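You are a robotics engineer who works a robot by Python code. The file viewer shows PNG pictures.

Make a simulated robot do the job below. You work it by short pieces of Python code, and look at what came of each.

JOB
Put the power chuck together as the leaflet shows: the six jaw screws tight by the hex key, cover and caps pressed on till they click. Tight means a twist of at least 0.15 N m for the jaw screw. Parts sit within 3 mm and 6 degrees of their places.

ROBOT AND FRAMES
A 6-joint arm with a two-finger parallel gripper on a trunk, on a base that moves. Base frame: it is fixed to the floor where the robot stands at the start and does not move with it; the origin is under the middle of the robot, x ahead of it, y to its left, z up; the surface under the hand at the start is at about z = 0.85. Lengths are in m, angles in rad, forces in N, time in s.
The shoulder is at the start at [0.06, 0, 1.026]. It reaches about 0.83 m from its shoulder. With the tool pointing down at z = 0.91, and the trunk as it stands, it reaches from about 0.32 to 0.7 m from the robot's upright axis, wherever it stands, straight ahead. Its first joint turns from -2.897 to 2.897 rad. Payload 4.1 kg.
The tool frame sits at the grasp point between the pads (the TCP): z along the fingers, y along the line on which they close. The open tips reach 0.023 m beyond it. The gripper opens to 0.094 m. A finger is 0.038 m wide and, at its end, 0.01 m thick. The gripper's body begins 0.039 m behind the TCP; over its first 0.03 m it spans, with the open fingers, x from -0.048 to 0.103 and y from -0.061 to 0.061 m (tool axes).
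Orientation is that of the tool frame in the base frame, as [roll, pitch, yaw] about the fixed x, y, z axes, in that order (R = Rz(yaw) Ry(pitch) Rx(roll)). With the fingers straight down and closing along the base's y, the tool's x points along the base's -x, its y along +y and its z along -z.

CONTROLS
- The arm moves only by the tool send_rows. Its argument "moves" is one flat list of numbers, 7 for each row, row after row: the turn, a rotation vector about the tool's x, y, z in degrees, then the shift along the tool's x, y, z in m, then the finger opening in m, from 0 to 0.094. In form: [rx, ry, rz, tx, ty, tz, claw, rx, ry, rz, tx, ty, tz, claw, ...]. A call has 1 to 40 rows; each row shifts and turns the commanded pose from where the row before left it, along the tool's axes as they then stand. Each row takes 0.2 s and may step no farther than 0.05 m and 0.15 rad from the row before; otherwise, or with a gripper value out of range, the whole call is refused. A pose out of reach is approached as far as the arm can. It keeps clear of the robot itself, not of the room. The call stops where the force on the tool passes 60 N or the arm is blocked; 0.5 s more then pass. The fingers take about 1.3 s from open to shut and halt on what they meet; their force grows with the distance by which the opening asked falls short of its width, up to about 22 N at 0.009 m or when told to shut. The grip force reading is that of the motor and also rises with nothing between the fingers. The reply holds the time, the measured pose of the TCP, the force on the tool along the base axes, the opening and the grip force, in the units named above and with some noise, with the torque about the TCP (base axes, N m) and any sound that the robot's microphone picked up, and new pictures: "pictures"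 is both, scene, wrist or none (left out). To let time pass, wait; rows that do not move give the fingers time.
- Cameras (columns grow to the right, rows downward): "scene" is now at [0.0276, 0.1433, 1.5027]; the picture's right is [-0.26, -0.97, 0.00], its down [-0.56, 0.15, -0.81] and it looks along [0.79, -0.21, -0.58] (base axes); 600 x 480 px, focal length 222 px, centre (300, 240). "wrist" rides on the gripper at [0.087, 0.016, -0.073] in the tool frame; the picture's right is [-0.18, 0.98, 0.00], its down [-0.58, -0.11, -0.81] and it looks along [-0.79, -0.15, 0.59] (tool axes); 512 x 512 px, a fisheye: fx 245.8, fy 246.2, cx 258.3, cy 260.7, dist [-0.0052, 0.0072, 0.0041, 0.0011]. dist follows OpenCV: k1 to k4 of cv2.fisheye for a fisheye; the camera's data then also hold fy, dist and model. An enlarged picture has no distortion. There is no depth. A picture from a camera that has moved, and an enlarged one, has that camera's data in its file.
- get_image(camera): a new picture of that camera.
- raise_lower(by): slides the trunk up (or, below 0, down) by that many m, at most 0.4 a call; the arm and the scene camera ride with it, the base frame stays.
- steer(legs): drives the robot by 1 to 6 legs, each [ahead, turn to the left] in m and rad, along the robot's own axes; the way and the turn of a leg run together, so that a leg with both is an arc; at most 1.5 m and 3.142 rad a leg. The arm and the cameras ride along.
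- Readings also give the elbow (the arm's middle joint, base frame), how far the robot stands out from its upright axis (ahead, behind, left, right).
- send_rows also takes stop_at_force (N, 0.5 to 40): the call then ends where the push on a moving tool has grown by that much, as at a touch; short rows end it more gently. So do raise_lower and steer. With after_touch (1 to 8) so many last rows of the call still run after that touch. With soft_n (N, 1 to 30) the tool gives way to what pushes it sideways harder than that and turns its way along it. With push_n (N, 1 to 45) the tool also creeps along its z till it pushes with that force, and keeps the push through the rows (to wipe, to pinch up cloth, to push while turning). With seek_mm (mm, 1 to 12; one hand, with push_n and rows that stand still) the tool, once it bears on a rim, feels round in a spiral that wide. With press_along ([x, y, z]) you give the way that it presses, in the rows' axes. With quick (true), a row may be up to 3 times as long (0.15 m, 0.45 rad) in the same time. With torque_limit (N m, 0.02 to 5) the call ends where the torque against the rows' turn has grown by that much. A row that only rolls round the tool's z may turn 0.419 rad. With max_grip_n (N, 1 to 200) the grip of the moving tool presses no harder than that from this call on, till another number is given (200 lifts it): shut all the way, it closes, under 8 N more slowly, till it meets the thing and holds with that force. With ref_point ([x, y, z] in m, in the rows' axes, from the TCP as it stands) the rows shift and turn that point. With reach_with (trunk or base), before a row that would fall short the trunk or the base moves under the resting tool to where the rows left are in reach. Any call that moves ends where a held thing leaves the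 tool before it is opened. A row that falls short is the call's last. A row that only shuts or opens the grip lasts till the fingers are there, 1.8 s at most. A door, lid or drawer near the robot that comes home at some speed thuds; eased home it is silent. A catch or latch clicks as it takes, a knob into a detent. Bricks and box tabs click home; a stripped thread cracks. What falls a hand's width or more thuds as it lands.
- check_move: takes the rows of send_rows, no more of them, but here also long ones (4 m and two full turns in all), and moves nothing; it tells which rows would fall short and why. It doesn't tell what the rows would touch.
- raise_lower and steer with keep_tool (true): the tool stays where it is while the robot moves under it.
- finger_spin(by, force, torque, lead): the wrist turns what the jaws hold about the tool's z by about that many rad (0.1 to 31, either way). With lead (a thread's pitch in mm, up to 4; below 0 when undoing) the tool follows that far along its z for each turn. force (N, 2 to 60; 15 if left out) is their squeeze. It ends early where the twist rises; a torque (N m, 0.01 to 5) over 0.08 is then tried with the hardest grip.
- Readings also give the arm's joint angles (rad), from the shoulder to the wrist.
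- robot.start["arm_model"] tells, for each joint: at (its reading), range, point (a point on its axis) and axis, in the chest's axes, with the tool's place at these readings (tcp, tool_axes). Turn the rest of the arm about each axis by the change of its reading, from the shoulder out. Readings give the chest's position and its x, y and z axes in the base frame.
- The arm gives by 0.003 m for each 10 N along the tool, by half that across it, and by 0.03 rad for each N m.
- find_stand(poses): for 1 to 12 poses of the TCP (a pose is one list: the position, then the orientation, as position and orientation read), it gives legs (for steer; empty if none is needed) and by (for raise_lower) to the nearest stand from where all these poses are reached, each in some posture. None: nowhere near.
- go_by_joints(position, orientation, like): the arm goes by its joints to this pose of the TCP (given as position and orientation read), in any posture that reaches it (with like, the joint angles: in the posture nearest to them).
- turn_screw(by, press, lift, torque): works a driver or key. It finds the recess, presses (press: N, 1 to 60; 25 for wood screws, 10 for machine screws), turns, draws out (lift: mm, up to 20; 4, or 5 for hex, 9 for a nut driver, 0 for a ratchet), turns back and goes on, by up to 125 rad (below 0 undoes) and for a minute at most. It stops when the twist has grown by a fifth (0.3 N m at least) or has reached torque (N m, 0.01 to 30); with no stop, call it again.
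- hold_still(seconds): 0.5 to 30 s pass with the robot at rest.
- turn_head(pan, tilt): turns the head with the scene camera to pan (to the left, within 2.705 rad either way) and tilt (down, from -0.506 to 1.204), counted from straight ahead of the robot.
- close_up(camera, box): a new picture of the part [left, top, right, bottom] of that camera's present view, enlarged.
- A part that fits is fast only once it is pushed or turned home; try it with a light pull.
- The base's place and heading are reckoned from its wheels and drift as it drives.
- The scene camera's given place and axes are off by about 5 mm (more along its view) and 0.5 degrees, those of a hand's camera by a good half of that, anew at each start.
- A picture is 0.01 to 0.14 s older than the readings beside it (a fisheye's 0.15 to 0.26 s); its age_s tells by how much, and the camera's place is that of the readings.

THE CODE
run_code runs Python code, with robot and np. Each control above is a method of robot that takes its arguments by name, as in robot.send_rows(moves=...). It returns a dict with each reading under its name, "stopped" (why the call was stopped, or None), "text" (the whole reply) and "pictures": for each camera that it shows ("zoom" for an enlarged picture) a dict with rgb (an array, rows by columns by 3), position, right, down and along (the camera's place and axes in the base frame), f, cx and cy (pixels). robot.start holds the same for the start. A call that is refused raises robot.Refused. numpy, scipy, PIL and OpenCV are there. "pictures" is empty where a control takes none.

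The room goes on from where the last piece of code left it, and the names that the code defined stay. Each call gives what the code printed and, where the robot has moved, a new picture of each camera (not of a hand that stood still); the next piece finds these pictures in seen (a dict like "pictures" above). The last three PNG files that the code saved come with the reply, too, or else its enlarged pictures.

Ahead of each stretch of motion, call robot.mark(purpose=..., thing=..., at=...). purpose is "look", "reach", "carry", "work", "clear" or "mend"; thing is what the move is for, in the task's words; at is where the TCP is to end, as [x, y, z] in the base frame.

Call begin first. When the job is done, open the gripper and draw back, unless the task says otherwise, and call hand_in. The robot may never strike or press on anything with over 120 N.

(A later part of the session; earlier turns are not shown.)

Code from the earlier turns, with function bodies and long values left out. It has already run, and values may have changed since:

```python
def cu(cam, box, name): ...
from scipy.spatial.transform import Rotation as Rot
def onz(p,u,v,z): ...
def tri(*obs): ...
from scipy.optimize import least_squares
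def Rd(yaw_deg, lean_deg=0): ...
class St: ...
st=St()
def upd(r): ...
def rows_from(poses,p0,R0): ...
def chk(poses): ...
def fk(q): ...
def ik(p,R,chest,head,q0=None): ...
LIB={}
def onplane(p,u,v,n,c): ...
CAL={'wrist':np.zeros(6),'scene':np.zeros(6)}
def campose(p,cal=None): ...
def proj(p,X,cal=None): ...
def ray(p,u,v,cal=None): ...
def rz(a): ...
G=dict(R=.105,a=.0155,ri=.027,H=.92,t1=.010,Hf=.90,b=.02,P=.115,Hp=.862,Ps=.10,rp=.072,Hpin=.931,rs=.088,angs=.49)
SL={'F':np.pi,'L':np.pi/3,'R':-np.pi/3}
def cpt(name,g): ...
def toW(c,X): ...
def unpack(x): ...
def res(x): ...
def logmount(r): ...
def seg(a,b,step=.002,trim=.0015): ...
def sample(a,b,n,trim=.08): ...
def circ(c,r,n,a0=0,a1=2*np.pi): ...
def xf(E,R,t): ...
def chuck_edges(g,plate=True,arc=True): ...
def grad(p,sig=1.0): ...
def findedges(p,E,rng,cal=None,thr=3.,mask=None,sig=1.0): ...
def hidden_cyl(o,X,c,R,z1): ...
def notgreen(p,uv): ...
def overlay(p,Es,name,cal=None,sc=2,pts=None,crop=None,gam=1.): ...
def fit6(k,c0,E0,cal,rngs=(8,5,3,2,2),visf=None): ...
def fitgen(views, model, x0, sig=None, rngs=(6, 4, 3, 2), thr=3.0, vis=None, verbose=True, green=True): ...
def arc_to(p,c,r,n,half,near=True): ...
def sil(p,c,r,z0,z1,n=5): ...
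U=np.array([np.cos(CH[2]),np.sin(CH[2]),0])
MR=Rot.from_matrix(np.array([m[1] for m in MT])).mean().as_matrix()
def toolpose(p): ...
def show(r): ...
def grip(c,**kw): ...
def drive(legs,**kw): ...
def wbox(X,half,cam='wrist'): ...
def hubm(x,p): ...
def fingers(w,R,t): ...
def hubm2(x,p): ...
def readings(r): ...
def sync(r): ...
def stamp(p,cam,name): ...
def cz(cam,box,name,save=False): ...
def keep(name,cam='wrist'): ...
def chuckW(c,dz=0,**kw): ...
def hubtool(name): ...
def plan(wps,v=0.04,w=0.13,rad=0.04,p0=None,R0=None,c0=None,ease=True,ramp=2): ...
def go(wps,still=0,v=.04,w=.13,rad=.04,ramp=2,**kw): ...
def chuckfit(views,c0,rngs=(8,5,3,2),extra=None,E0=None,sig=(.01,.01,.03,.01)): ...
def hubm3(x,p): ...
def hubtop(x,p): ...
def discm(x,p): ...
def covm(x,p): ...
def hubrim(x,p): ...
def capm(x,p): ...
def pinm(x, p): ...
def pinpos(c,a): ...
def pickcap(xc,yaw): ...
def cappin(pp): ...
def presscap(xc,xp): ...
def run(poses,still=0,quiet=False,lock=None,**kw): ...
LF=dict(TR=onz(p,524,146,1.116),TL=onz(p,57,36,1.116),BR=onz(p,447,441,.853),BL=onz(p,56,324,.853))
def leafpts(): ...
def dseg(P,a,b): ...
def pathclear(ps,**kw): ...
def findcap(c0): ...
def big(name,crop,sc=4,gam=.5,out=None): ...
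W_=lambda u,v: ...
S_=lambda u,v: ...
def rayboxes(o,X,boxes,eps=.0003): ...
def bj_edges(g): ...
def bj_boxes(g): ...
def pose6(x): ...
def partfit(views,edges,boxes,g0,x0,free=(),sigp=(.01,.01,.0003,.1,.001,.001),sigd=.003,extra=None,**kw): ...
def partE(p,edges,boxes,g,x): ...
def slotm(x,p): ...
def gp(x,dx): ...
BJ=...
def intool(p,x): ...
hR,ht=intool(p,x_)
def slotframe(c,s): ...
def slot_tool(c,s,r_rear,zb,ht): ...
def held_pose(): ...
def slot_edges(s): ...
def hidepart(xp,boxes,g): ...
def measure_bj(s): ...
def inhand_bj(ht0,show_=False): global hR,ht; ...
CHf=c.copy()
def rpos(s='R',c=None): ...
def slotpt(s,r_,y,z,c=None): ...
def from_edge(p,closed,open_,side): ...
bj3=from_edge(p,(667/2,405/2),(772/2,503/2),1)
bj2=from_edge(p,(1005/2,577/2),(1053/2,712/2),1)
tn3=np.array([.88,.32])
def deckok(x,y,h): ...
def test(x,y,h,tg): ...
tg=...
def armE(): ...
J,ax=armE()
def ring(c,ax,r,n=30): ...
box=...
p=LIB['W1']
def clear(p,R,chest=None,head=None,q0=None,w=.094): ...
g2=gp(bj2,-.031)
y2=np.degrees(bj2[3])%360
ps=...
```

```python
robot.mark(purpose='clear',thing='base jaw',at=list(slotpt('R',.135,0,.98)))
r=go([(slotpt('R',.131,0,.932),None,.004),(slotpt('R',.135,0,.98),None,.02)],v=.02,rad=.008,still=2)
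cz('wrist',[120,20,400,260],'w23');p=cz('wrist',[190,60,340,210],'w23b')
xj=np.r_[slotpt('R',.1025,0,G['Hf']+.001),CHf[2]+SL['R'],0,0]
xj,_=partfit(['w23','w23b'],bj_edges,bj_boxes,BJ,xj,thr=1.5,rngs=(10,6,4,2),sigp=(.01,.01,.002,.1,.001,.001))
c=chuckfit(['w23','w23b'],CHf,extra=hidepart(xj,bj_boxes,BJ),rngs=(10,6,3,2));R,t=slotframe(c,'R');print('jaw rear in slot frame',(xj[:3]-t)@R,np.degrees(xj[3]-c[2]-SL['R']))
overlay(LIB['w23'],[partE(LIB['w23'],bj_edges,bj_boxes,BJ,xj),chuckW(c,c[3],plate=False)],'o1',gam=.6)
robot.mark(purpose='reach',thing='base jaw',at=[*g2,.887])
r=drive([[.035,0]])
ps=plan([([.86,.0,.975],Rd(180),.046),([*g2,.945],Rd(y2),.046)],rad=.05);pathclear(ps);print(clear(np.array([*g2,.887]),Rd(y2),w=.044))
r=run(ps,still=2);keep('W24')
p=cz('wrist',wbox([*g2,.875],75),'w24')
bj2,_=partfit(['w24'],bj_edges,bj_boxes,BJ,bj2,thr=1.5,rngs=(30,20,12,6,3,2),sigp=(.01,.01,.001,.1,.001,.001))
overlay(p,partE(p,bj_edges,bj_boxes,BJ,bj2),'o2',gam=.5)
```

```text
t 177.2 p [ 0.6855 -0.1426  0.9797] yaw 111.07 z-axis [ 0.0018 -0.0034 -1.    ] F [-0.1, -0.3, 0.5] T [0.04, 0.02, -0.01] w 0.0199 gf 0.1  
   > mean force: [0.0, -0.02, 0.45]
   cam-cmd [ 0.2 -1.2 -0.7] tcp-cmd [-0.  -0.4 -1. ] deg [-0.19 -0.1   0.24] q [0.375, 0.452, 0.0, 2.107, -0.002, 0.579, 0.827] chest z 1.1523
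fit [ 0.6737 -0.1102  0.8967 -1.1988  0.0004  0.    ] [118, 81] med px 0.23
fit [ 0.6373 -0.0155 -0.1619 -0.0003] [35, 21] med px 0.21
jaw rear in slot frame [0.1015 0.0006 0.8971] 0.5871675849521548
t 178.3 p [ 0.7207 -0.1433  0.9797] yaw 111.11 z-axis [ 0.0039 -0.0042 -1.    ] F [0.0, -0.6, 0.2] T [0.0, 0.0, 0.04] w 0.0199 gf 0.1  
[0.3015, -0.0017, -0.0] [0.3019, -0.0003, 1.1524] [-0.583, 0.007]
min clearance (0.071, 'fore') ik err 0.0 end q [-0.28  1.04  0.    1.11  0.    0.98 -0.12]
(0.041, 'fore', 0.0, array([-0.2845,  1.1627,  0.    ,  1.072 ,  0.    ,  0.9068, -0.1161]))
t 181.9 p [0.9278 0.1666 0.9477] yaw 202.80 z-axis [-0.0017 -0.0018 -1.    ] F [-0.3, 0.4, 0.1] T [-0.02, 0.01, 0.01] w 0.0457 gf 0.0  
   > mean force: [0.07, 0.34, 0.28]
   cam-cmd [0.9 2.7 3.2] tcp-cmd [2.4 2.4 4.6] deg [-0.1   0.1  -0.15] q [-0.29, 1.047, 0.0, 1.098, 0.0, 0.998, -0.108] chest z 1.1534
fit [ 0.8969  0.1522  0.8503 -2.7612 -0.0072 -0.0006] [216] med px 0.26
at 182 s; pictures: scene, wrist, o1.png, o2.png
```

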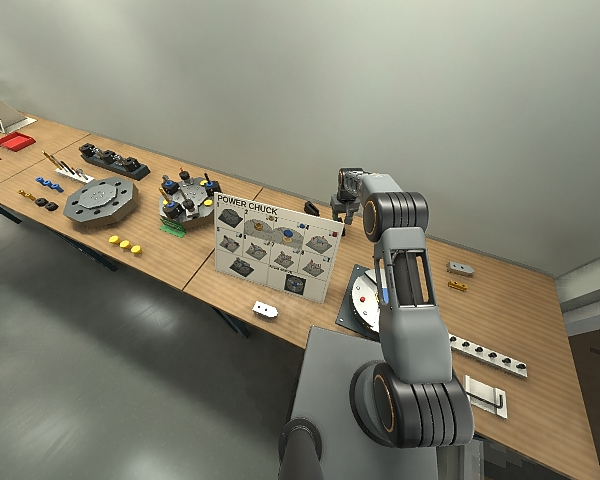

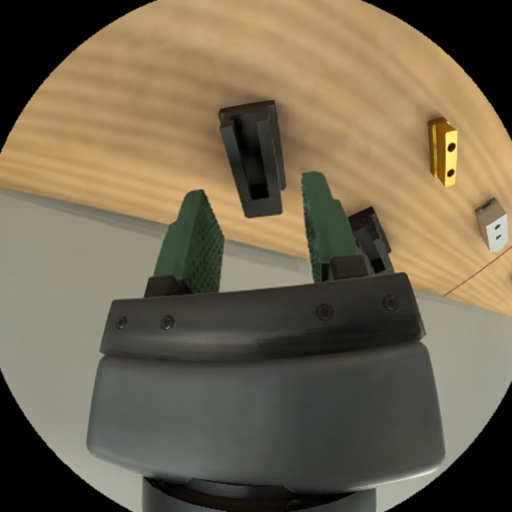

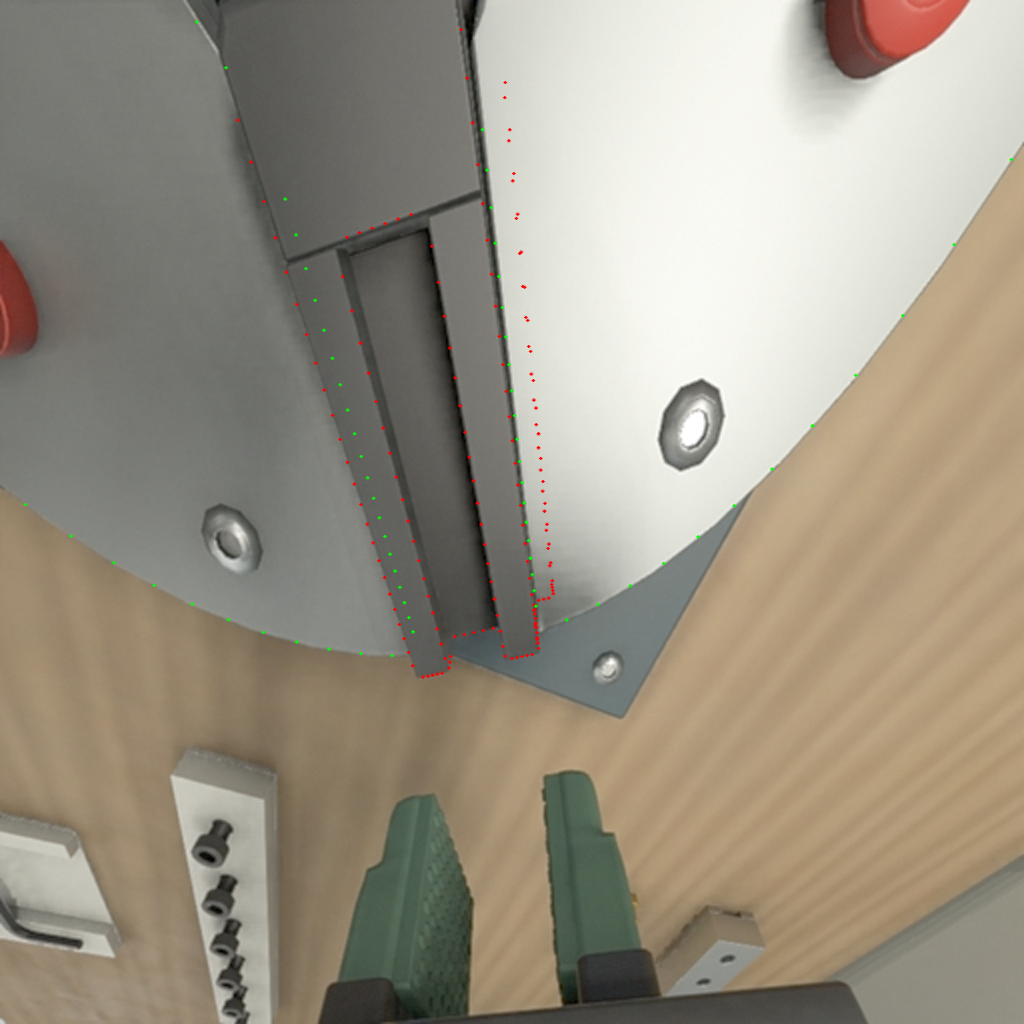

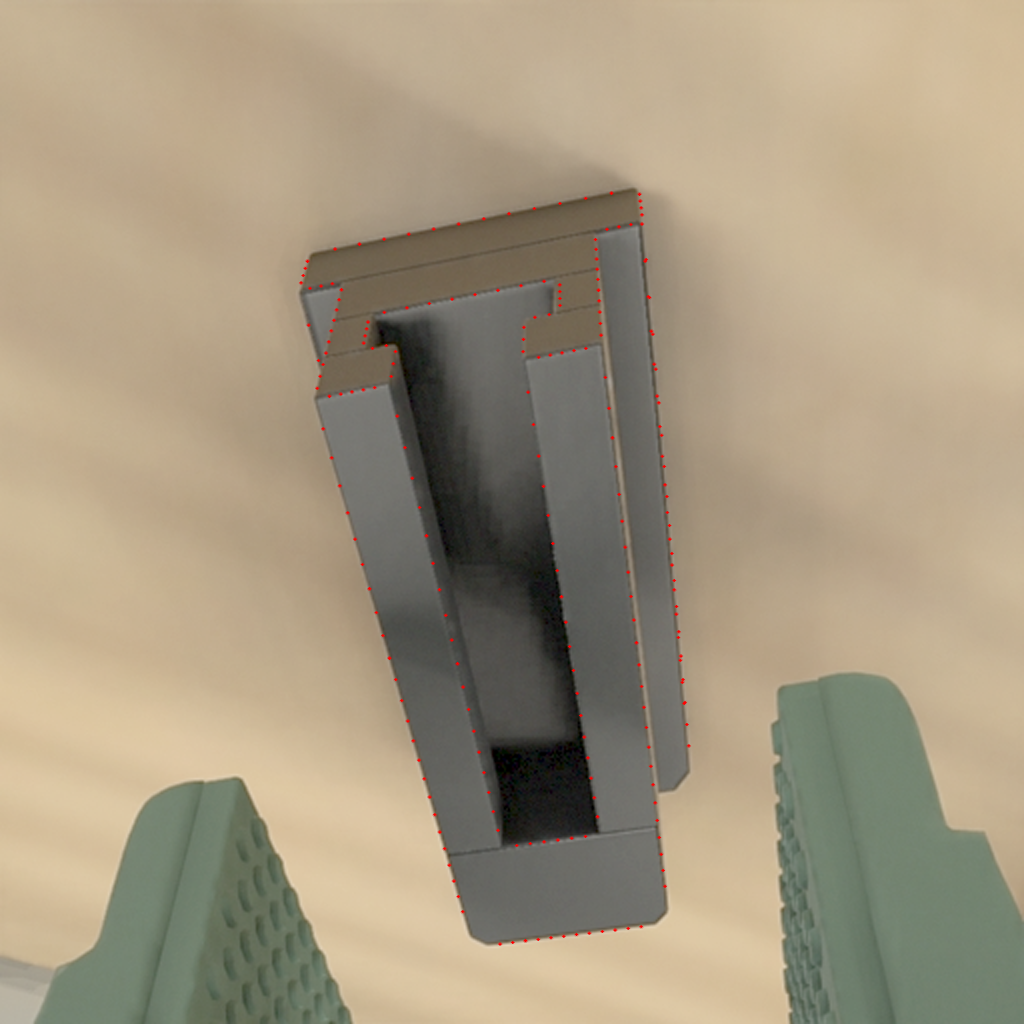

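```python
G['Hf']=.8968
bj2,BJ=partfit(['w24'],bj_edges,bj_boxes,BJ,bj2,free=('z1','z2','sb','s'),thr=1.5,rngs=(5,3,2),sigp=(.01,.01,.0001,.1,.01,.001))
cz('wrist',[405,105,485,200],'w24tn',True);cz('wrist',[455,180,512,270],'w24tj',True);cz('wrist',[335,190,410,285],'w24bj')
F=LIB['W24'];print('tn3',onz(F,451,147,.872),onz(F,451,173,.872),'tj3',onz(F,499,226,.877),onz(F,498,237,.877),onz(F,496,252,.877))
g2=gp(bj2,-.030);y2=np.degrees(bj2[3])%360
r=go([([*g2,.92],Rd(y2),.046),([*g2,.8872],None,.044)],v=.012,quiet=True)
r=grip(0.,quiet=True);r=grip(0.,still=1)
robot.mark(purpose='carry',thing='base jaw',at=[.485,.009,.933])
r=go([(st.cp+[0,0,.008],)],v=.002,ramp=1,still=2)
def inhand_bj(ht0,show_=False,flip=False):
    global hR,ht
    hN=Rd(0).T@rz(0 if flip else np.pi);hR=hN;ht=np.array(ht0)
    p=cz('wrist',wbox(st.p+[0,0,-.02],95),'w19')
    x_,_=partfit(['w19'],bj_edges,bj_boxes,BJ,held_pose(),thr=1.5,rngs=(14,8,4,2),sigp=(.01,.01,.01,.1,.1,.1),verbose=False)
    hR,ht=intool(p,x_);print('in tool',np.round(ht*1e3,2),np.round(Rot.from_matrix(hN.T@hR).as_rotvec(degrees=True),2))
    if show_: overlay(p,partE(p,bj_edges,bj_boxes,BJ,x_),'o1',gam=.5)
    return x_
x_=inhand_bj([.030,0,.0366],True,True)
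```

```text
fit [ 0.8969  0.1522  0.8503 -2.7606 -0.0074 -0.0007  0.0217  0.0301  0.0094  0.0065] [218] med px 0.26
{'z1': 21.66, 'z2': 30.13, 'sb': 9.41, 's': 6.47}
tn3 [0.8684 0.3045 0.872 ] [0.888  0.3225 0.872 ] tj3 [0.9105 0.4492 0.877 ] [0.9247 0.4703 0.877 ] [0.9476 0.5037 0.877 ]
t 185.9 p [0.9241 0.1634 0.887 ] yaw 201.70 z-axis [ 0.0068  0.0004 -1.    ] F [0.7, -0.3, 0.2] T [-0.08, 0.07, 0.0] w 0.0282 gf 22.2  
   > mean force: [-0.38, 0.16, 1.18]
   cam-cmd [-1.8 -0.4 -0.4] tcp-cmd [ 0.1  0.2 -0.3] deg [ 0.03 -0.28 -0.08] q [-0.284, 1.15, 0.0, 1.101, 0.0, 0.885, -0.094] chest z 1.1534
t 187.7 p [0.9241 0.1634 0.895 ] yaw 201.56 z-axis [ 0.0027 -0.0016 -1.    ] F [0.5, 0.6, -6.7] T [-0.01, 0.05, -0.02] w 0.0282 gf 21.3  
   > mean force: [-0.29, -0.19, -5.79]
   cam-cmd [-0.3 -0.6 -3.1] tcp-cmd [-0.1 -1.7 -1. ] deg [-0.09 -0.04 -0.22] q [-0.284, 1.134, 0.0, 1.11, -0.002, 0.895, -0.093] chest z 1.1533
in tool [28.85  0.4  36.14] [-0.78 -0.62  0.06]
at 188 s; pictures: scene, wrist, w24tn.png, w24tj.png, o1.png
```

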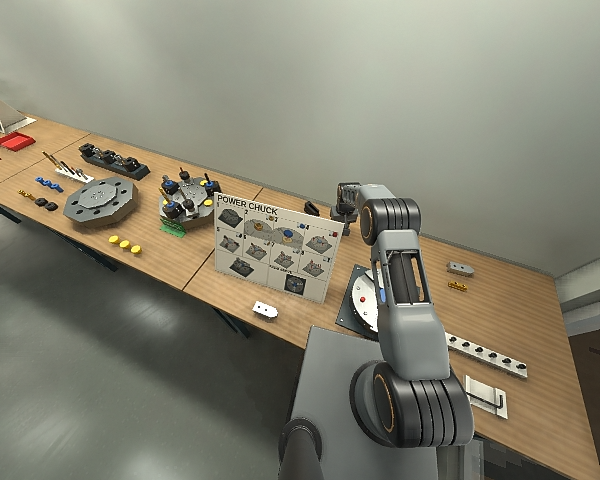

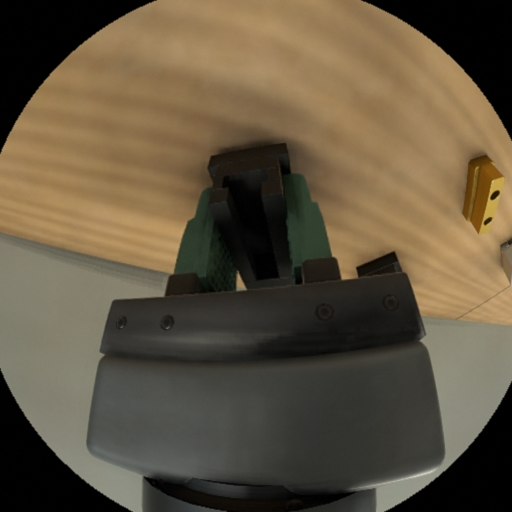

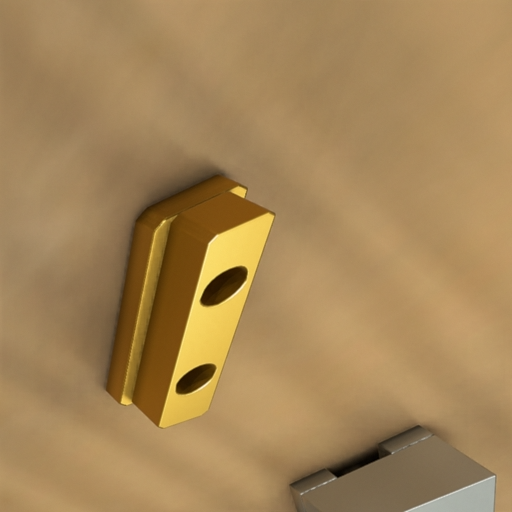

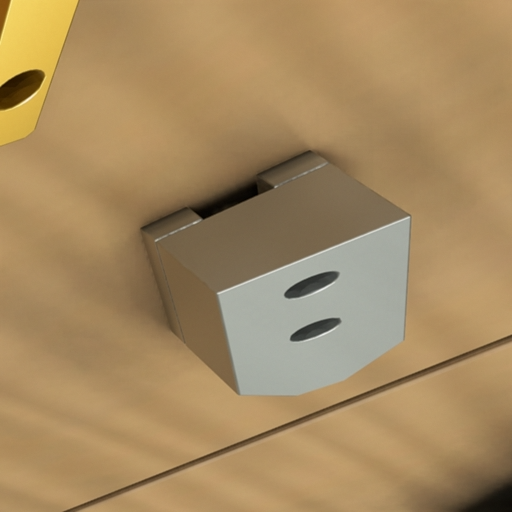

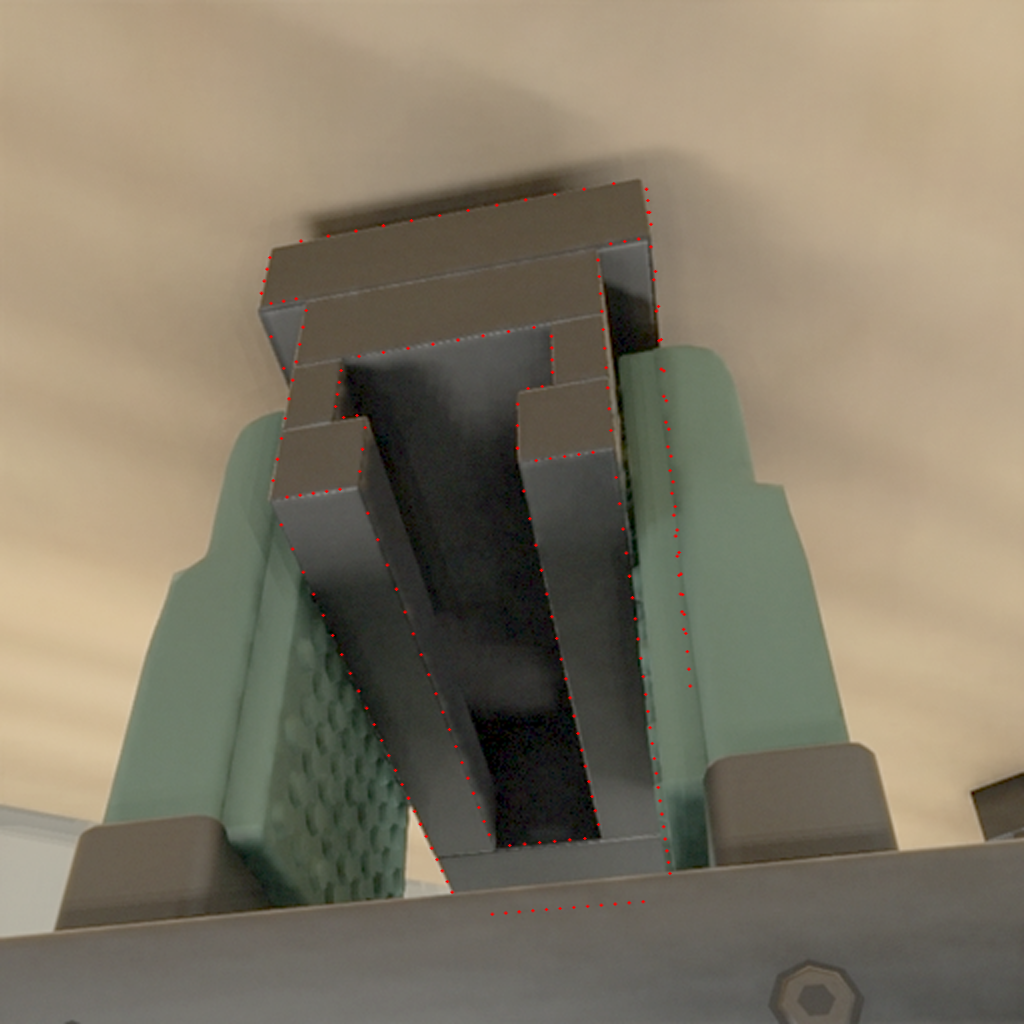

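```python
tj3p=np.array([.922,.467]);tn3p=np.array([.878,.3135])
def margins(x,y,h):
    dch,dl,_=deckok(x,y,h)
    col=np.array([[-.1,-.135],[-.1,.135],[-.26,-.15]])@rz(h)[:2,:2].T+[x,y];dcol=-(col@U[:2]-.399).max()
    way=min(deckok(x-t*np.cos(h),y-t*np.sin(h),h)[0] for t in (0,.03,.06,.1))
    ch=[x,y,1.153];o={}
    for nm,p_,R_ in (('bj3',[*gp(bj3,-.03),.887],Rd(230)),('tn3',[*tn3p,.882],Rd(222)),('tj3',[*tj3p,.88],Rd(236))):
        d,k,e,q=clear(np.array(p_),R_,chest=ch,head=h,w=.046);o[nm]=d-5*e
    sh=np.array([x,y])+.06*rz(h)[:2,0]
    return dict(chuck=way,leaf=dl,col=round(dcol,3),**{k:round(v,3) for k,v in o.items()},tj1=round(np.linalg.norm(sh-[.852,-.295]),3))
for hd in (25,30,35):
    for x,y in ((.35,.13),(.36,.15),(.37,.15),(.37,.17),(.38,.18)):
        print(hd,x,y,{k:float(v) for k,v in margins(x,y,np.radians(hd)).items()})
```

```text
25 0.35 0.13 {'chuck': 0.02, 'leaf': 0.076, 'col': 0.081, 'bj3': 0.032, 'tn3': 0.018, 'tj3': 0.014, 'tj1': 0.635}
25 0.36 0.15 {'chuck': 0.033, 'leaf': 0.057, 'col': 0.075, 'bj3': 0.047, 'tn3': 0.018, 'tj3': 0.027, 'tj1': 0.642}
25 0.37 0.15 {'chuck': 0.029, 'leaf': 0.048, 'col': 0.065, 'bj3': 0.056, 'tn3': 0.018, 'tj3': 0.033, 'tj1': 0.636}
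25 0.37 0.17 {'chuck': 0.047, 'leaf': 0.041, 'col': 0.068, 'bj3': 0.059, 'tn3': 0.018, 'tj3': 0.037, 'tj1': 0.651}
25 0.38 0.18 {'chuck': 0.052, 'leaf': 0.031, 'col': 0.06, 'bj3': 0.068, 'tn3': 0.018, 'tj3': 0.043, 'tj1': 0.652}
30 0.35 0.13 {'chuck': 0.035, 'leaf': 0.067, 'col': 0.067, 'bj3': 0.03, 'tn3': 0.018, 'tj3': 0.015, 'tj1': 0.64}
30 0.36 0.15 {'chuck': 0.048, 'leaf': 0.051, 'col': 0.06, 'bj3': 0.045, 'tn3': 0.018, 'tj3': 0.027, 'tj1': 0.648}
30 0.37 0.15 {'chuck': 0.043, 'leaf': 0.041, 'col': 0.05, 'bj3': 0.054, 'tn3': 0.018, 'tj3': 0.032, 'tj1': 0.641}
30 0.37 0.17 {'chuck': 0.06, 'leaf': 0.029, 'col': 0.053, 'bj3': 0.057, 'tn3': 0.018, 'tj3': 0.036, 'tj1': 0.656}
30 0.38 0.18 {'chuck': 0.064, 'leaf': 0.015, 'col': 0.045, 'bj3': 0.067, 'tn3': 0.018, 'tj3': 0.042, 'tj1': 0.657}
35 0.35 0.13 {'chuck': 0.05, 'leaf': 0.057, 'col': 0.052, 'bj3': 0.028, 'tn3': 0.018, 'tj3': 0.014, 'tj1': 0.645}
35 0.36 0.15 {'chuck': 0.06, 'leaf': 0.037, 'col': 0.045, 'bj3': 0.043, 'tn3': 0.018, 'tj3': 0.026, 'tj1': 0.653}
35 0.37 0.15 {'chuck': 0.054, 'leaf': 0.029, 'col': 0.035, 'bj3': 0.053, 'tn3': 0.018, 'tj3': 0.032, 'tj1': 0.646}
35 0.37 0.17 {'chuck': 0.071, 'leaf': 0.021, 'col': 0.039, 'bj3': 0.055, 'tn3': 0.018, 'tj3': 0.035, 'tj1': 0.661}
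35 0.38 0.18 {'chuck': 0.073, 'leaf': 0.013, 'col': 0.031, 'bj3': 0.065, 'tn3': 0.018, 'tj3': 0.042, 'tj1': 0.662}
at 188 s; pictures: none, as the robot has not moved
```

```python
HB=np.radians(27);Bxy=np.array([.0615,-.0017])
Fh=slotpt('F',.168,0,.961);loc=rz(-HB)@(Fh-np.r_[Bxy,0]);o=st.r['robot x, y, heading'];pre=np.r_[o[:2],0]+rz(o[2])@loc;yF=np.degrees(CHf[2]+SL['F']);print(pre,yF)
ps=plan([([.918,.15,.905],),([.85,-.02,.925],Rd(190)),([.78,-.16,.955],Rd(165)),(pre,Rd(yF-27))],v=.012,w=.06,rad=.04,ramp=3);print(len(ps));pathclear(ps)
r=run(ps,still=2)
x_=inhand_bj(ht,False,True)
```

```text
[ 0.6724 -0.1768  0.961 ] 170.8288428604906
43
min clearance (0.047, 'fore') ik err 0.0 end q [ 0.51  0.45  0.    2.21 -0.    0.48  0.12]
t 197.2 p [ 0.6731 -0.1782  0.96  ] yaw 144.05 z-axis [-0.0005 -0.0031 -1.    ] F [-0.1, 0.2, -6.1] T [0.03, 0.05, -0.01] w 0.0282 gf 21.6  
   > mean force: [0.17, -0.13, -5.36]
   cam-cmd [ 0.6 -1.9 -0.7] tcp-cmd [ 1.6 -2.8 -2.5] deg [-0.17  0.03  0.22] q [0.518, 0.452, 0.0, 2.204, -0.003, 0.485, 0.112] chest z 1.1533
in tool [28.66  0.22 36.23] [-0.45 -0.26  0.06]
at 197 s; pictures: scene, wrist, 477_zoom.png
```

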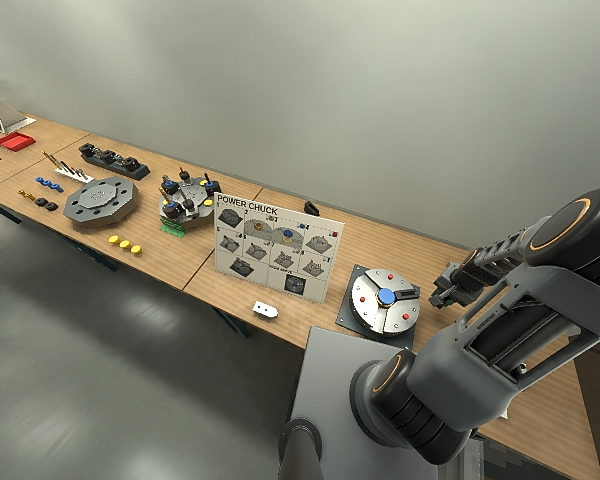

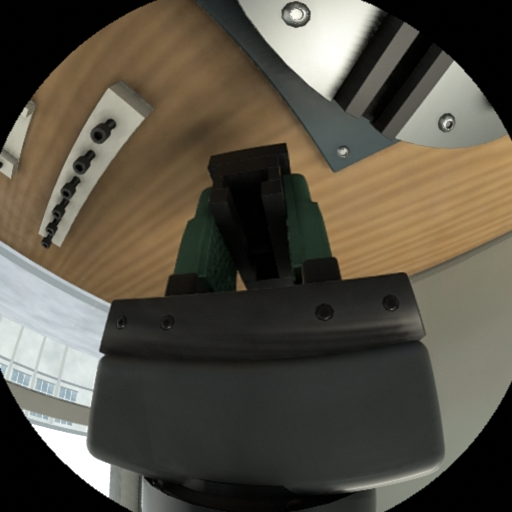

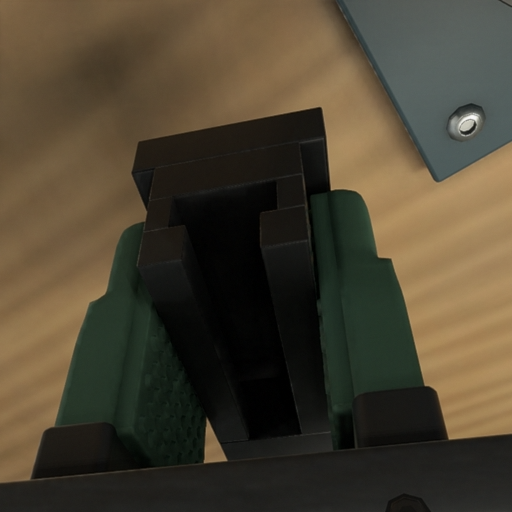

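```python
r=drive([[-.24,0],[0,float(HB)]])
r=robot.hold_still(seconds=.5);sync(r)
x_=inhand_bj(ht,False,True)
p=cz('scene',wbox(np.r_[CHf[:2],.91],45,'scene'),'s9')
overlay(p,chuckW(CHf,0),'o1')
p=cz('wrist',[110,60,400,300],'w25');overlay(p,chuckW(CHf,0),'o2',gam=.6)
```

```text
t 200.4 p [0.4747 0.0123 0.9605] yaw 171.59 z-axis [ 0.0011 -0.0019 -1.    ] F [0.3, 0.1, -5.3] T [0.01, 0.08, 0.02] w 0.0282 gf 21.7  
[0.0656, -0.0031, 0.481] [0.0636, -0.0027, 1.1529] [-0.583, 0.007]
in tool [29.08  0.24 35.4 ] [-0.41 -0.95  0.08]
at 201 s; pictures: scene, wrist, o1.png, o2.png
```

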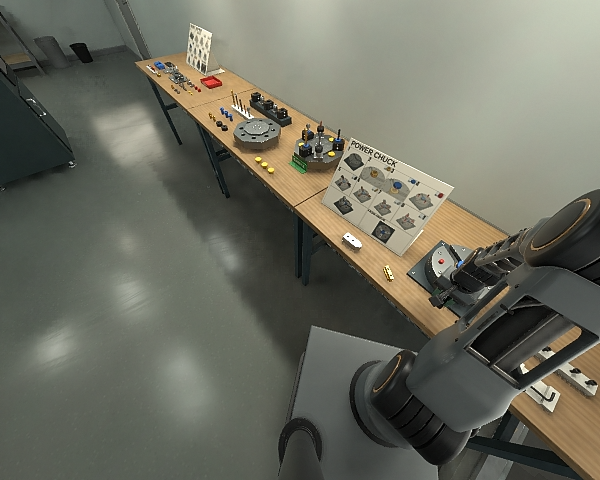

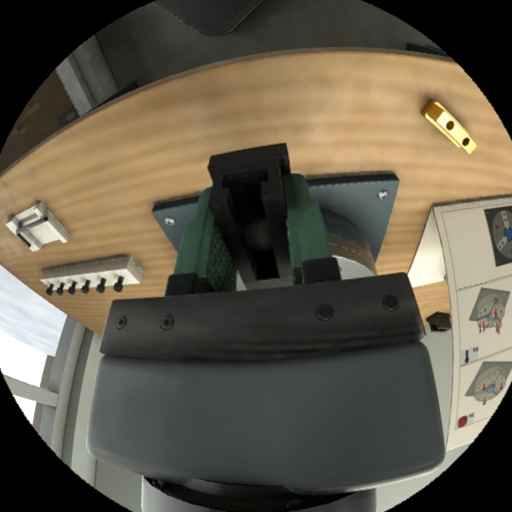

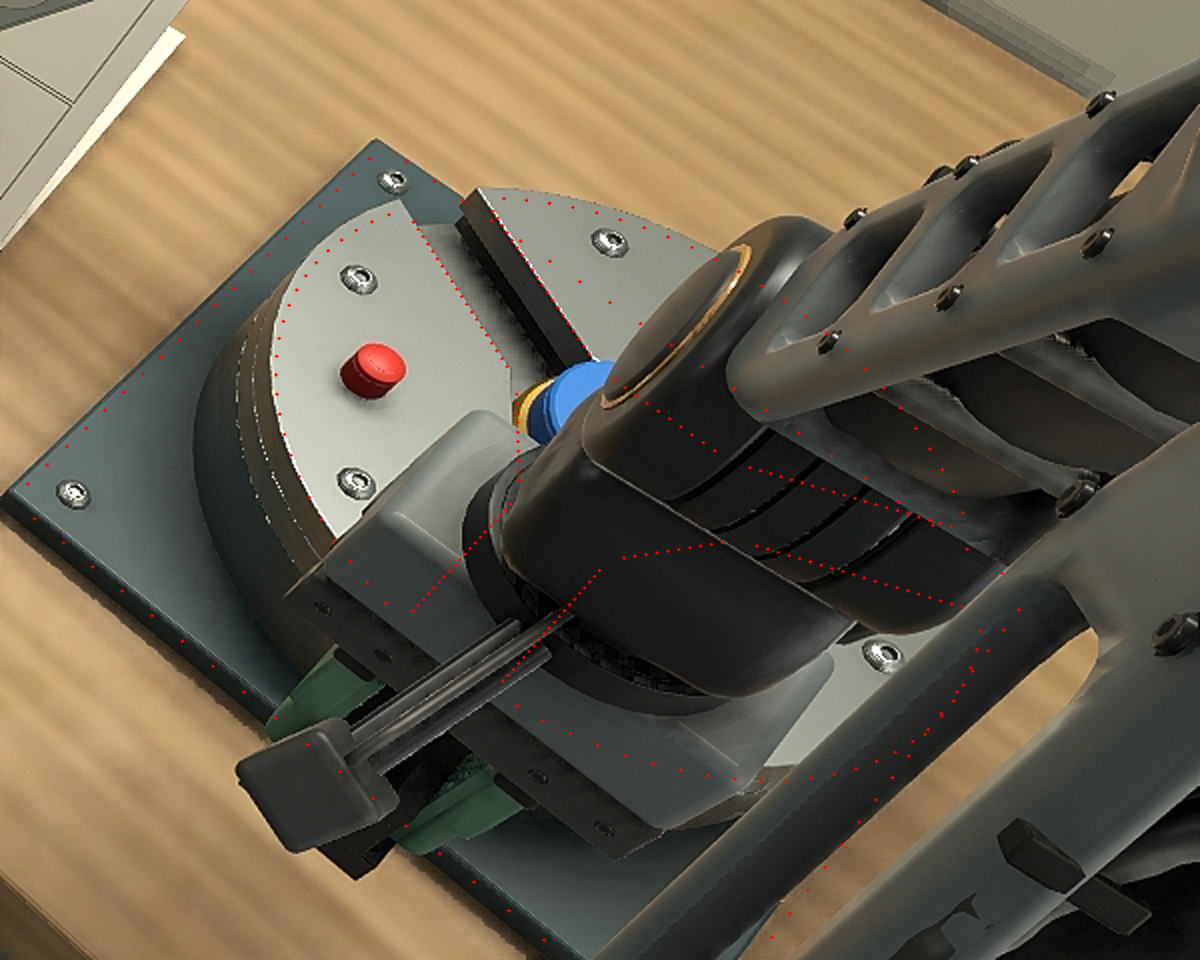

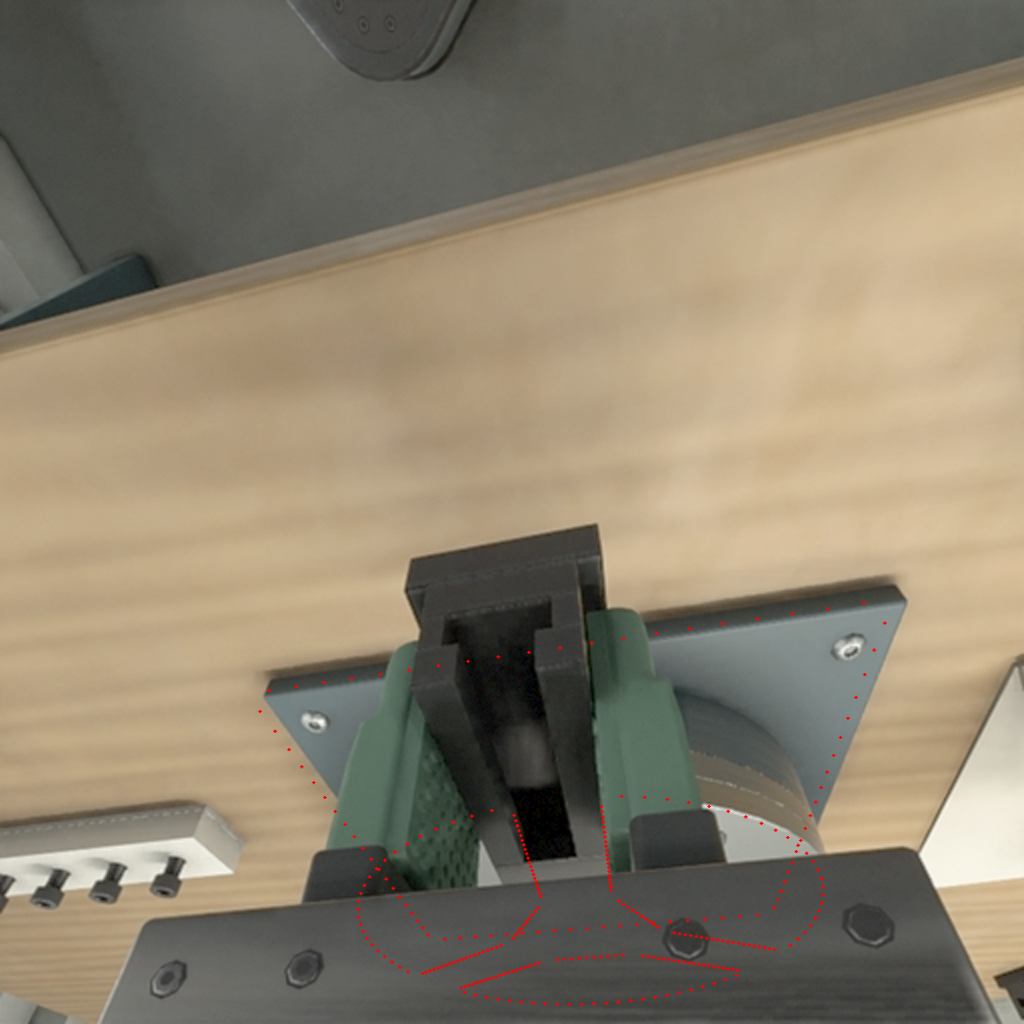

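```python
def handvis(p,E):
    d=(E[:,:3]-campose(p)[0])@p['tR'];return (-d[:,0]/d[:,2]<1.5)&(d[:,2]>0)
def cfit6(k,c0,rngs=(8,5,3,2,2),extra=None):
    p=LIB[k];E0=chuck_edges(G)-np.r_[0,0,G['H'],0,0,0];x=np.r_[c0[:3],0,0,0]
    W=lambda x:xf(E0,Rot.from_euler('xyz',[x[4],x[5],x[2]]).as_matrix(),np.r_[x[:2],G['H']+x[3]])
    for rng in rngs:
        E=W(x);o=campose(p)[0];vis=~hidden_cyl(o,E[:,:3],x,G['R']+.003,G['H']+x[3]-.004)&notgreen(p,proj(p,E[:,:3]))&handvis(p,E)
        if extra is not None: vis&=extra(x,p,E)
        ok,uv,n=findedges(p,E,rng,mask=vis)
        s_=least_squares(lambda y:np.r_[(((proj(p,W(y)[:,:3])-uv)*n).sum(1))[ok],y[3]/.003,y[4:]/.02],x,x_scale=.001,loss='cauchy',f_scale=.5);x=s_.x
    return x,(ok,uv,n),float(np.median(np.abs(s_.fun)))
def nearhand(x,p,E):
    return ~rayboxes((campose(p)[0]-p['tp'])@p['tR'],(E[:,:3]-p['tp'])@p['tR'],[([-.048,-.032,-.04],[.045,.032,.05])])
cov_=lambda x,p,E:~hidden_cyl(campose(p)[0],E[:,:3],x,.03,.936)
BAV={}
for k in ('w2chuck','w2all','w6','w10','w12','w14a','w20a','w23'):
    x6,m,e=cfit6(k,CHf,extra=(lambda x,p,E:nearhand(x,p,E)&cov_(x,p,E)&(hidepart(xj,bj_boxes,BJ)(x,p,E) if k=='w23' else True)) if k[:3] not in('w2c','w2a') else None);BAV[k]=m
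    p=LIB[k];print(k,round(np.degrees(np.arctan2(p['tR'][1,0],p['tR'][0,0]))),np.round(x6[[0,1,3]]*1e3,1),'yaw',np.round(np.degrees(x6[2]),2),'tilt tool',np.round(np.degrees(p['tR'].T@np.r_[x6[4:],0])[:2],2),m[0].sum(),round(e,2))
gk2=['R','a','ri','P','Hp'];ks=list(BAV)
def resb(x):
    cal={'wrist':x[:6]};g=dict(G,**dict(zip(gk2,x[10:15])));E0=chuck_edges(g)[:,:3]+[0,0,x[9]];X=toW(x[6:9],E0);o=[]
    for i,k in enumerate(ks):
        ok,uv,n=BAV[k];p=LIB[k];d=x[15+6*i:21+6*i];Xc=(X-p['tp'])@Rot.from_rotvec(d[3:]).as_matrix().T+p['tp']+d[:3]
        o+=[(((proj(p,Xc,cal)-uv)*n).sum(1))[ok]/1.2,d[:3]/.0008,d[3:]/.0012]
    return np.r_[np.concatenate(o),(x[:3]-CAL['wrist'][:3])/.002,x[3:6]/.006,(x[10]-.105)/.0003]
xb=np.r_[CAL['wrist'],CHf[:3],0,[G[k] for k in gk2],np.zeros(6*len(ks))]
sb=least_squares(resb,xb,x_scale=.001,loss='soft_l1',f_scale=1.);print(CAL['wrist'],'\n',sb.x[:6],sb.x[6:10],sb.x[10:15]);print('tool-frame t',MR@sb.x[:3],'r deg',np.degrees(MR@sb.x[3:6]),'old',MR@CAL['wrist'][:3],np.degrees(MR@CAL['wrist'][3:]))
```

```text
w2chuck -80 [636.6 -17.5   0.6] yaw -9.5 tilt tool [-0.02  0.08] 214 0.27
w2all -80 [636.7 -16.8  -0.3] yaw -9.39 tilt tool [ 0. -0.] 245 0.27
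w6 -99 [636.3 -16.6  -0.8] yaw -9.27 tilt tool [-0.35 -0.43] 74 0.35
w10 -99 [636.5 -16.3   0.3] yaw -9.37 tilt tool [0.16 0.01] 101 0.25
w12 -99 [635.9 -16.    0.2] yaw -9.37 tilt tool [ 0.13 -0.09] 85 0.24
w14a -99 [636.4 -16.2  -0.3] yaw -9.27 tilt tool [ 0.25 -0.21] 119 0.23
w20a 111 [637.2 -16.4  -1. ] yaw -9.65 tilt tool [ 0.35 -0.41] 52 0.24
w23 111 [637.3 -15.7  -0.4] yaw -9.22 tilt tool [-0.05  0.04] 22 0.14
[0.0001 0.0028 0.0026 0.0029 0.0004 0.0024] 
 [-0.0004  0.0029  0.0028  0.0031  0.0015  0.0024] [ 0.6367 -0.0162 -0.1626 -0.0004] [0.1051 0.0148 0.0344 0.1198 0.8613]
tool-frame t [-0.0038 -0.0011 -0.0007] r deg [-0.1921  0.1445  0.0144] old [-0.0037 -0.0006 -0.0007] [-0.1538  0.1421  0.0609]
at 201 s; pictures: none, as the robot has not moved
```

```python
CAL['wrist']=sb.x[:6].copy();G.update(dict(zip(gk2,map(float,sb.x[10:15]))))
def regwrist(c0,extra=None,rngs=(20,12,6,3,2),show_=True,E0=None):
    cz('wrist',[130,150,250,280],'rA');cz('wrist',[295,150,425,290],'rB');cz('wrist',[110,60,410,300],'rC')
    ex=(lambda x,p,E:nearhand(x,p,E)&cov_(x,p,E)&(True if extra is None else extra(x,p,E)))
    c=chuckfit(['rC'],c0,extra=ex,rngs=rngs,E0=E0,sig=(.01,.01,.03,.002));c=chuckfit(['rA','rB','rC'],c,extra=ex,rngs=(6,3,2),E0=E0,sig=(.01,.01,.03,.002))
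    if show_: overlay(LIB['rC'],chuckW(c,c[3]),'o2',gam=.6)
    return c
def chuck_edges2(g):
    return np.vstack([chuck_edges(g)]+[xf(sample([g['P'],-g['P'],g['Hp']],[g['P'],g['P'],g['Hp']],50,.03),rz(k*np.pi/2),0) for k in range(4)])
def nearhand(x,p,E):
    return ~rayboxes((campose(p)[0]-p['tp'])@p['tR'],(E[:,:3]-p['tp'])@p['tR'],[([-.048,-.021,-.005],[.045,.021,.04]),([-.023,-.033,-.05],[.023,.033,.025])])
c=regwrist(CHf+[0.001,.004,0,0],E0=chuck_edges2(G))
def armvis(x,p,E):
    J,ax=armE();o=campose(p)[0];m=~rayboxes((o-st.p)@st.R,(E[:,:3]-st.p)@st.R,[([-.05,-.06,-.11],[.04,.06,.04]),([0,-.005,-.12],[.11,.04,-.05])])
    t=np.linspace(0,1,80)[None,:,None];Q=E[:,None,:3]+t*(o-E[:,None,:3])
    for a,b,rad in ((J[1],J[3],.075),(J[3],J[4],.07),(J[4],J[5],.052),(J[5],J[6],.05)):
        d=b-a;s=np.clip((Q-a)@d/(d@d),0,1)[...,None];m&=np.linalg.norm(Q-a-s*d,axis=2).min(1)>rad
    return m
cs_=chuckfit(['s9'],c,extra=lambda x,p,E:armvis(x,p,E)&cov_(x,p,E),sig=(.01,.01,.03,.001),E0=chuck_edges2(G));print('scene-wrist',(cs_-c)*1e3)
```

```text
fit [ 0.6407 -0.0112 -0.1577  0.0002] [76] med px 0.01
fit [ 0.6406 -0.0111 -0.1561  0.0001] [17, 59, 76] med px 0.03
fit [ 0.6428 -0.0131 -0.1563 -0.0021] [154] med px 0.01
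scene-wrist [ 2.1181 -1.9773 -0.1925 -2.1288]
at 201 s; pictures: o2.png
```

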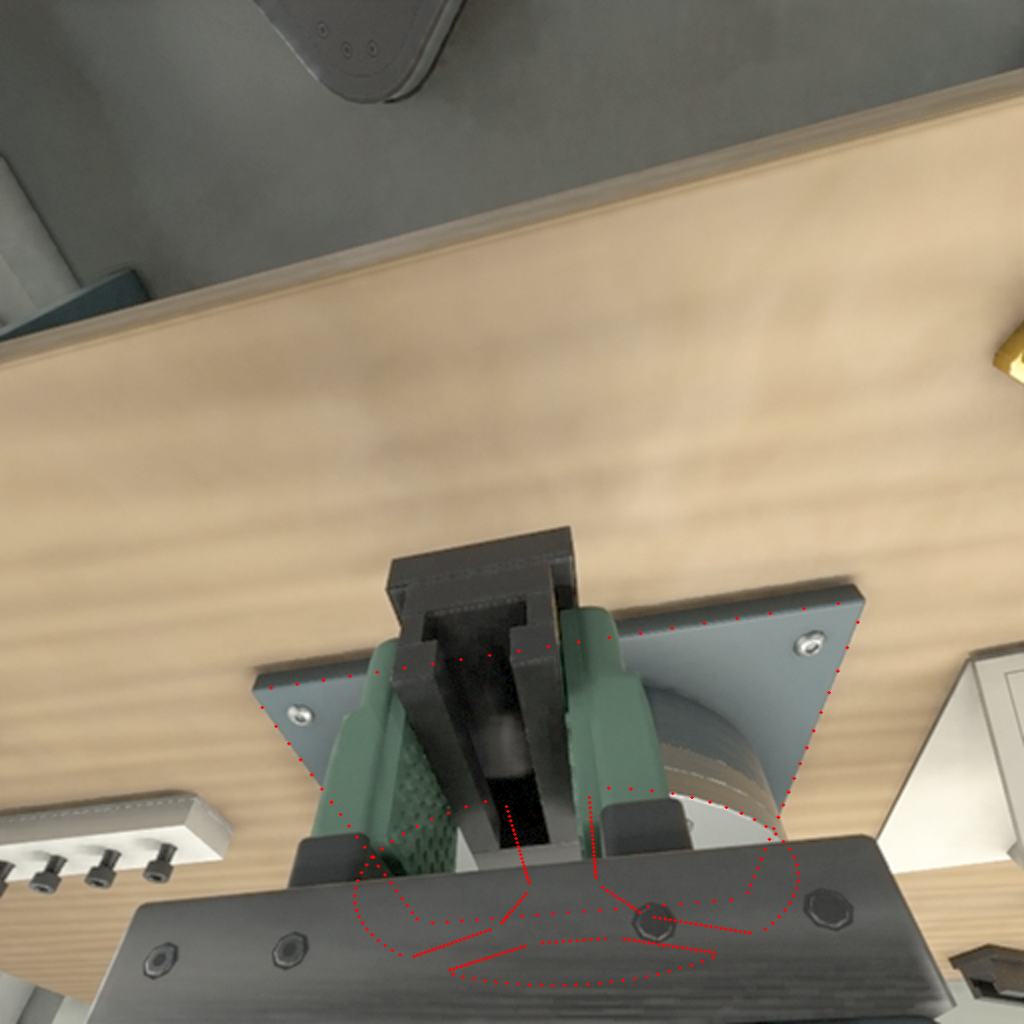

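```python
def shiftworld(c_old,c_new):
    R=rz(c_new[2]-c_old[2]);f=lambda P:np.r_[c_new[:2],0]+R@(np.array(P)-np.r_[c_old[:2],0])
    for k in LF: LF[k]=f(LF[k])
    return f
CH0=CHf.copy();shiftworld(CHf,c);CHf=c.copy()
ht=np.array([.0288,0,.0362]);hR=Rd(0).T
def slot_toolf(c,s,r_rear,zb,ht,flip):
    R,t=slotframe(c,s);Rt=Rd(np.degrees(c[2]+SL[s])+(0 if flip else 180));return t+R@np.array([r_rear,0,zb])-Rt@ht,Rt
p_,R_=slot_toolf(CHf,'F',.109+BJ['L'],G['Hf']+.0015,ht,True)
r=go([(p_+rz(CHf[2]+SL['F'])@[.008,0,.006],R_),(p_,R_)],v=.006,w=.05,rad=.005,ramp=2,still=2)
c=regwrist(CHf,E0=chuck_edges2(G),rngs=(8,6,3,2))
def rel(c,s,L):
    R,t=slotframe(c,s);Rp,tp=pose6(held_pose());lead=(tp+Rp@[-L,0,0]-t)@R;rear=(tp-t)@R
    print('lead',np.round((lead-[0,0,G['Hf']])*1e3,2),'rear',np.round((rear-[0,0,G['Hf']])*1e3,2));return lead,rear
rel(c,'F',BJ['L'])
x_=inhand_bj(ht,True,True);rel(c,'F',BJ['L'])
```

```text
t 203.0 p [0.4892 0.0126 0.9345] yaw 170.93 z-axis [-0.0019 -0.0022 -1.    ] F [-1.4, -0.4, -5.1] T [0.03, 0.07, -0.02] w 0.0282 gf 21.5  
   > mean force: [0.3, -0.03, -5.51]
   cam-cmd [-1.  -0.2 -0.1] tcp-cmd [-0.1  0.1 -0.2] deg [-0.13  0.11 -0.13] q [0.513, 0.552, 0.0, 2.142, -0.002, 0.45, 0.126] chest z 1.1529
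fit [ 0.6402 -0.0119 -0.1602 -0.0002] [78] med px 0.01
fit [ 0.6401 -0.0119 -0.1581 -0.0002] [26, 52, 78] med px 0.02
lead [108.88  -0.3    1.61] rear [181.69  -0.32   1.72]
in tool [28.97 -0.17 35.43] [-0.47 -0.98  0.16]
lead [109.06  -0.34   1.12] rear [181.85  -0.15   2.48]
at 203 s; pictures: scene, wrist, o2.png, o1.png
```

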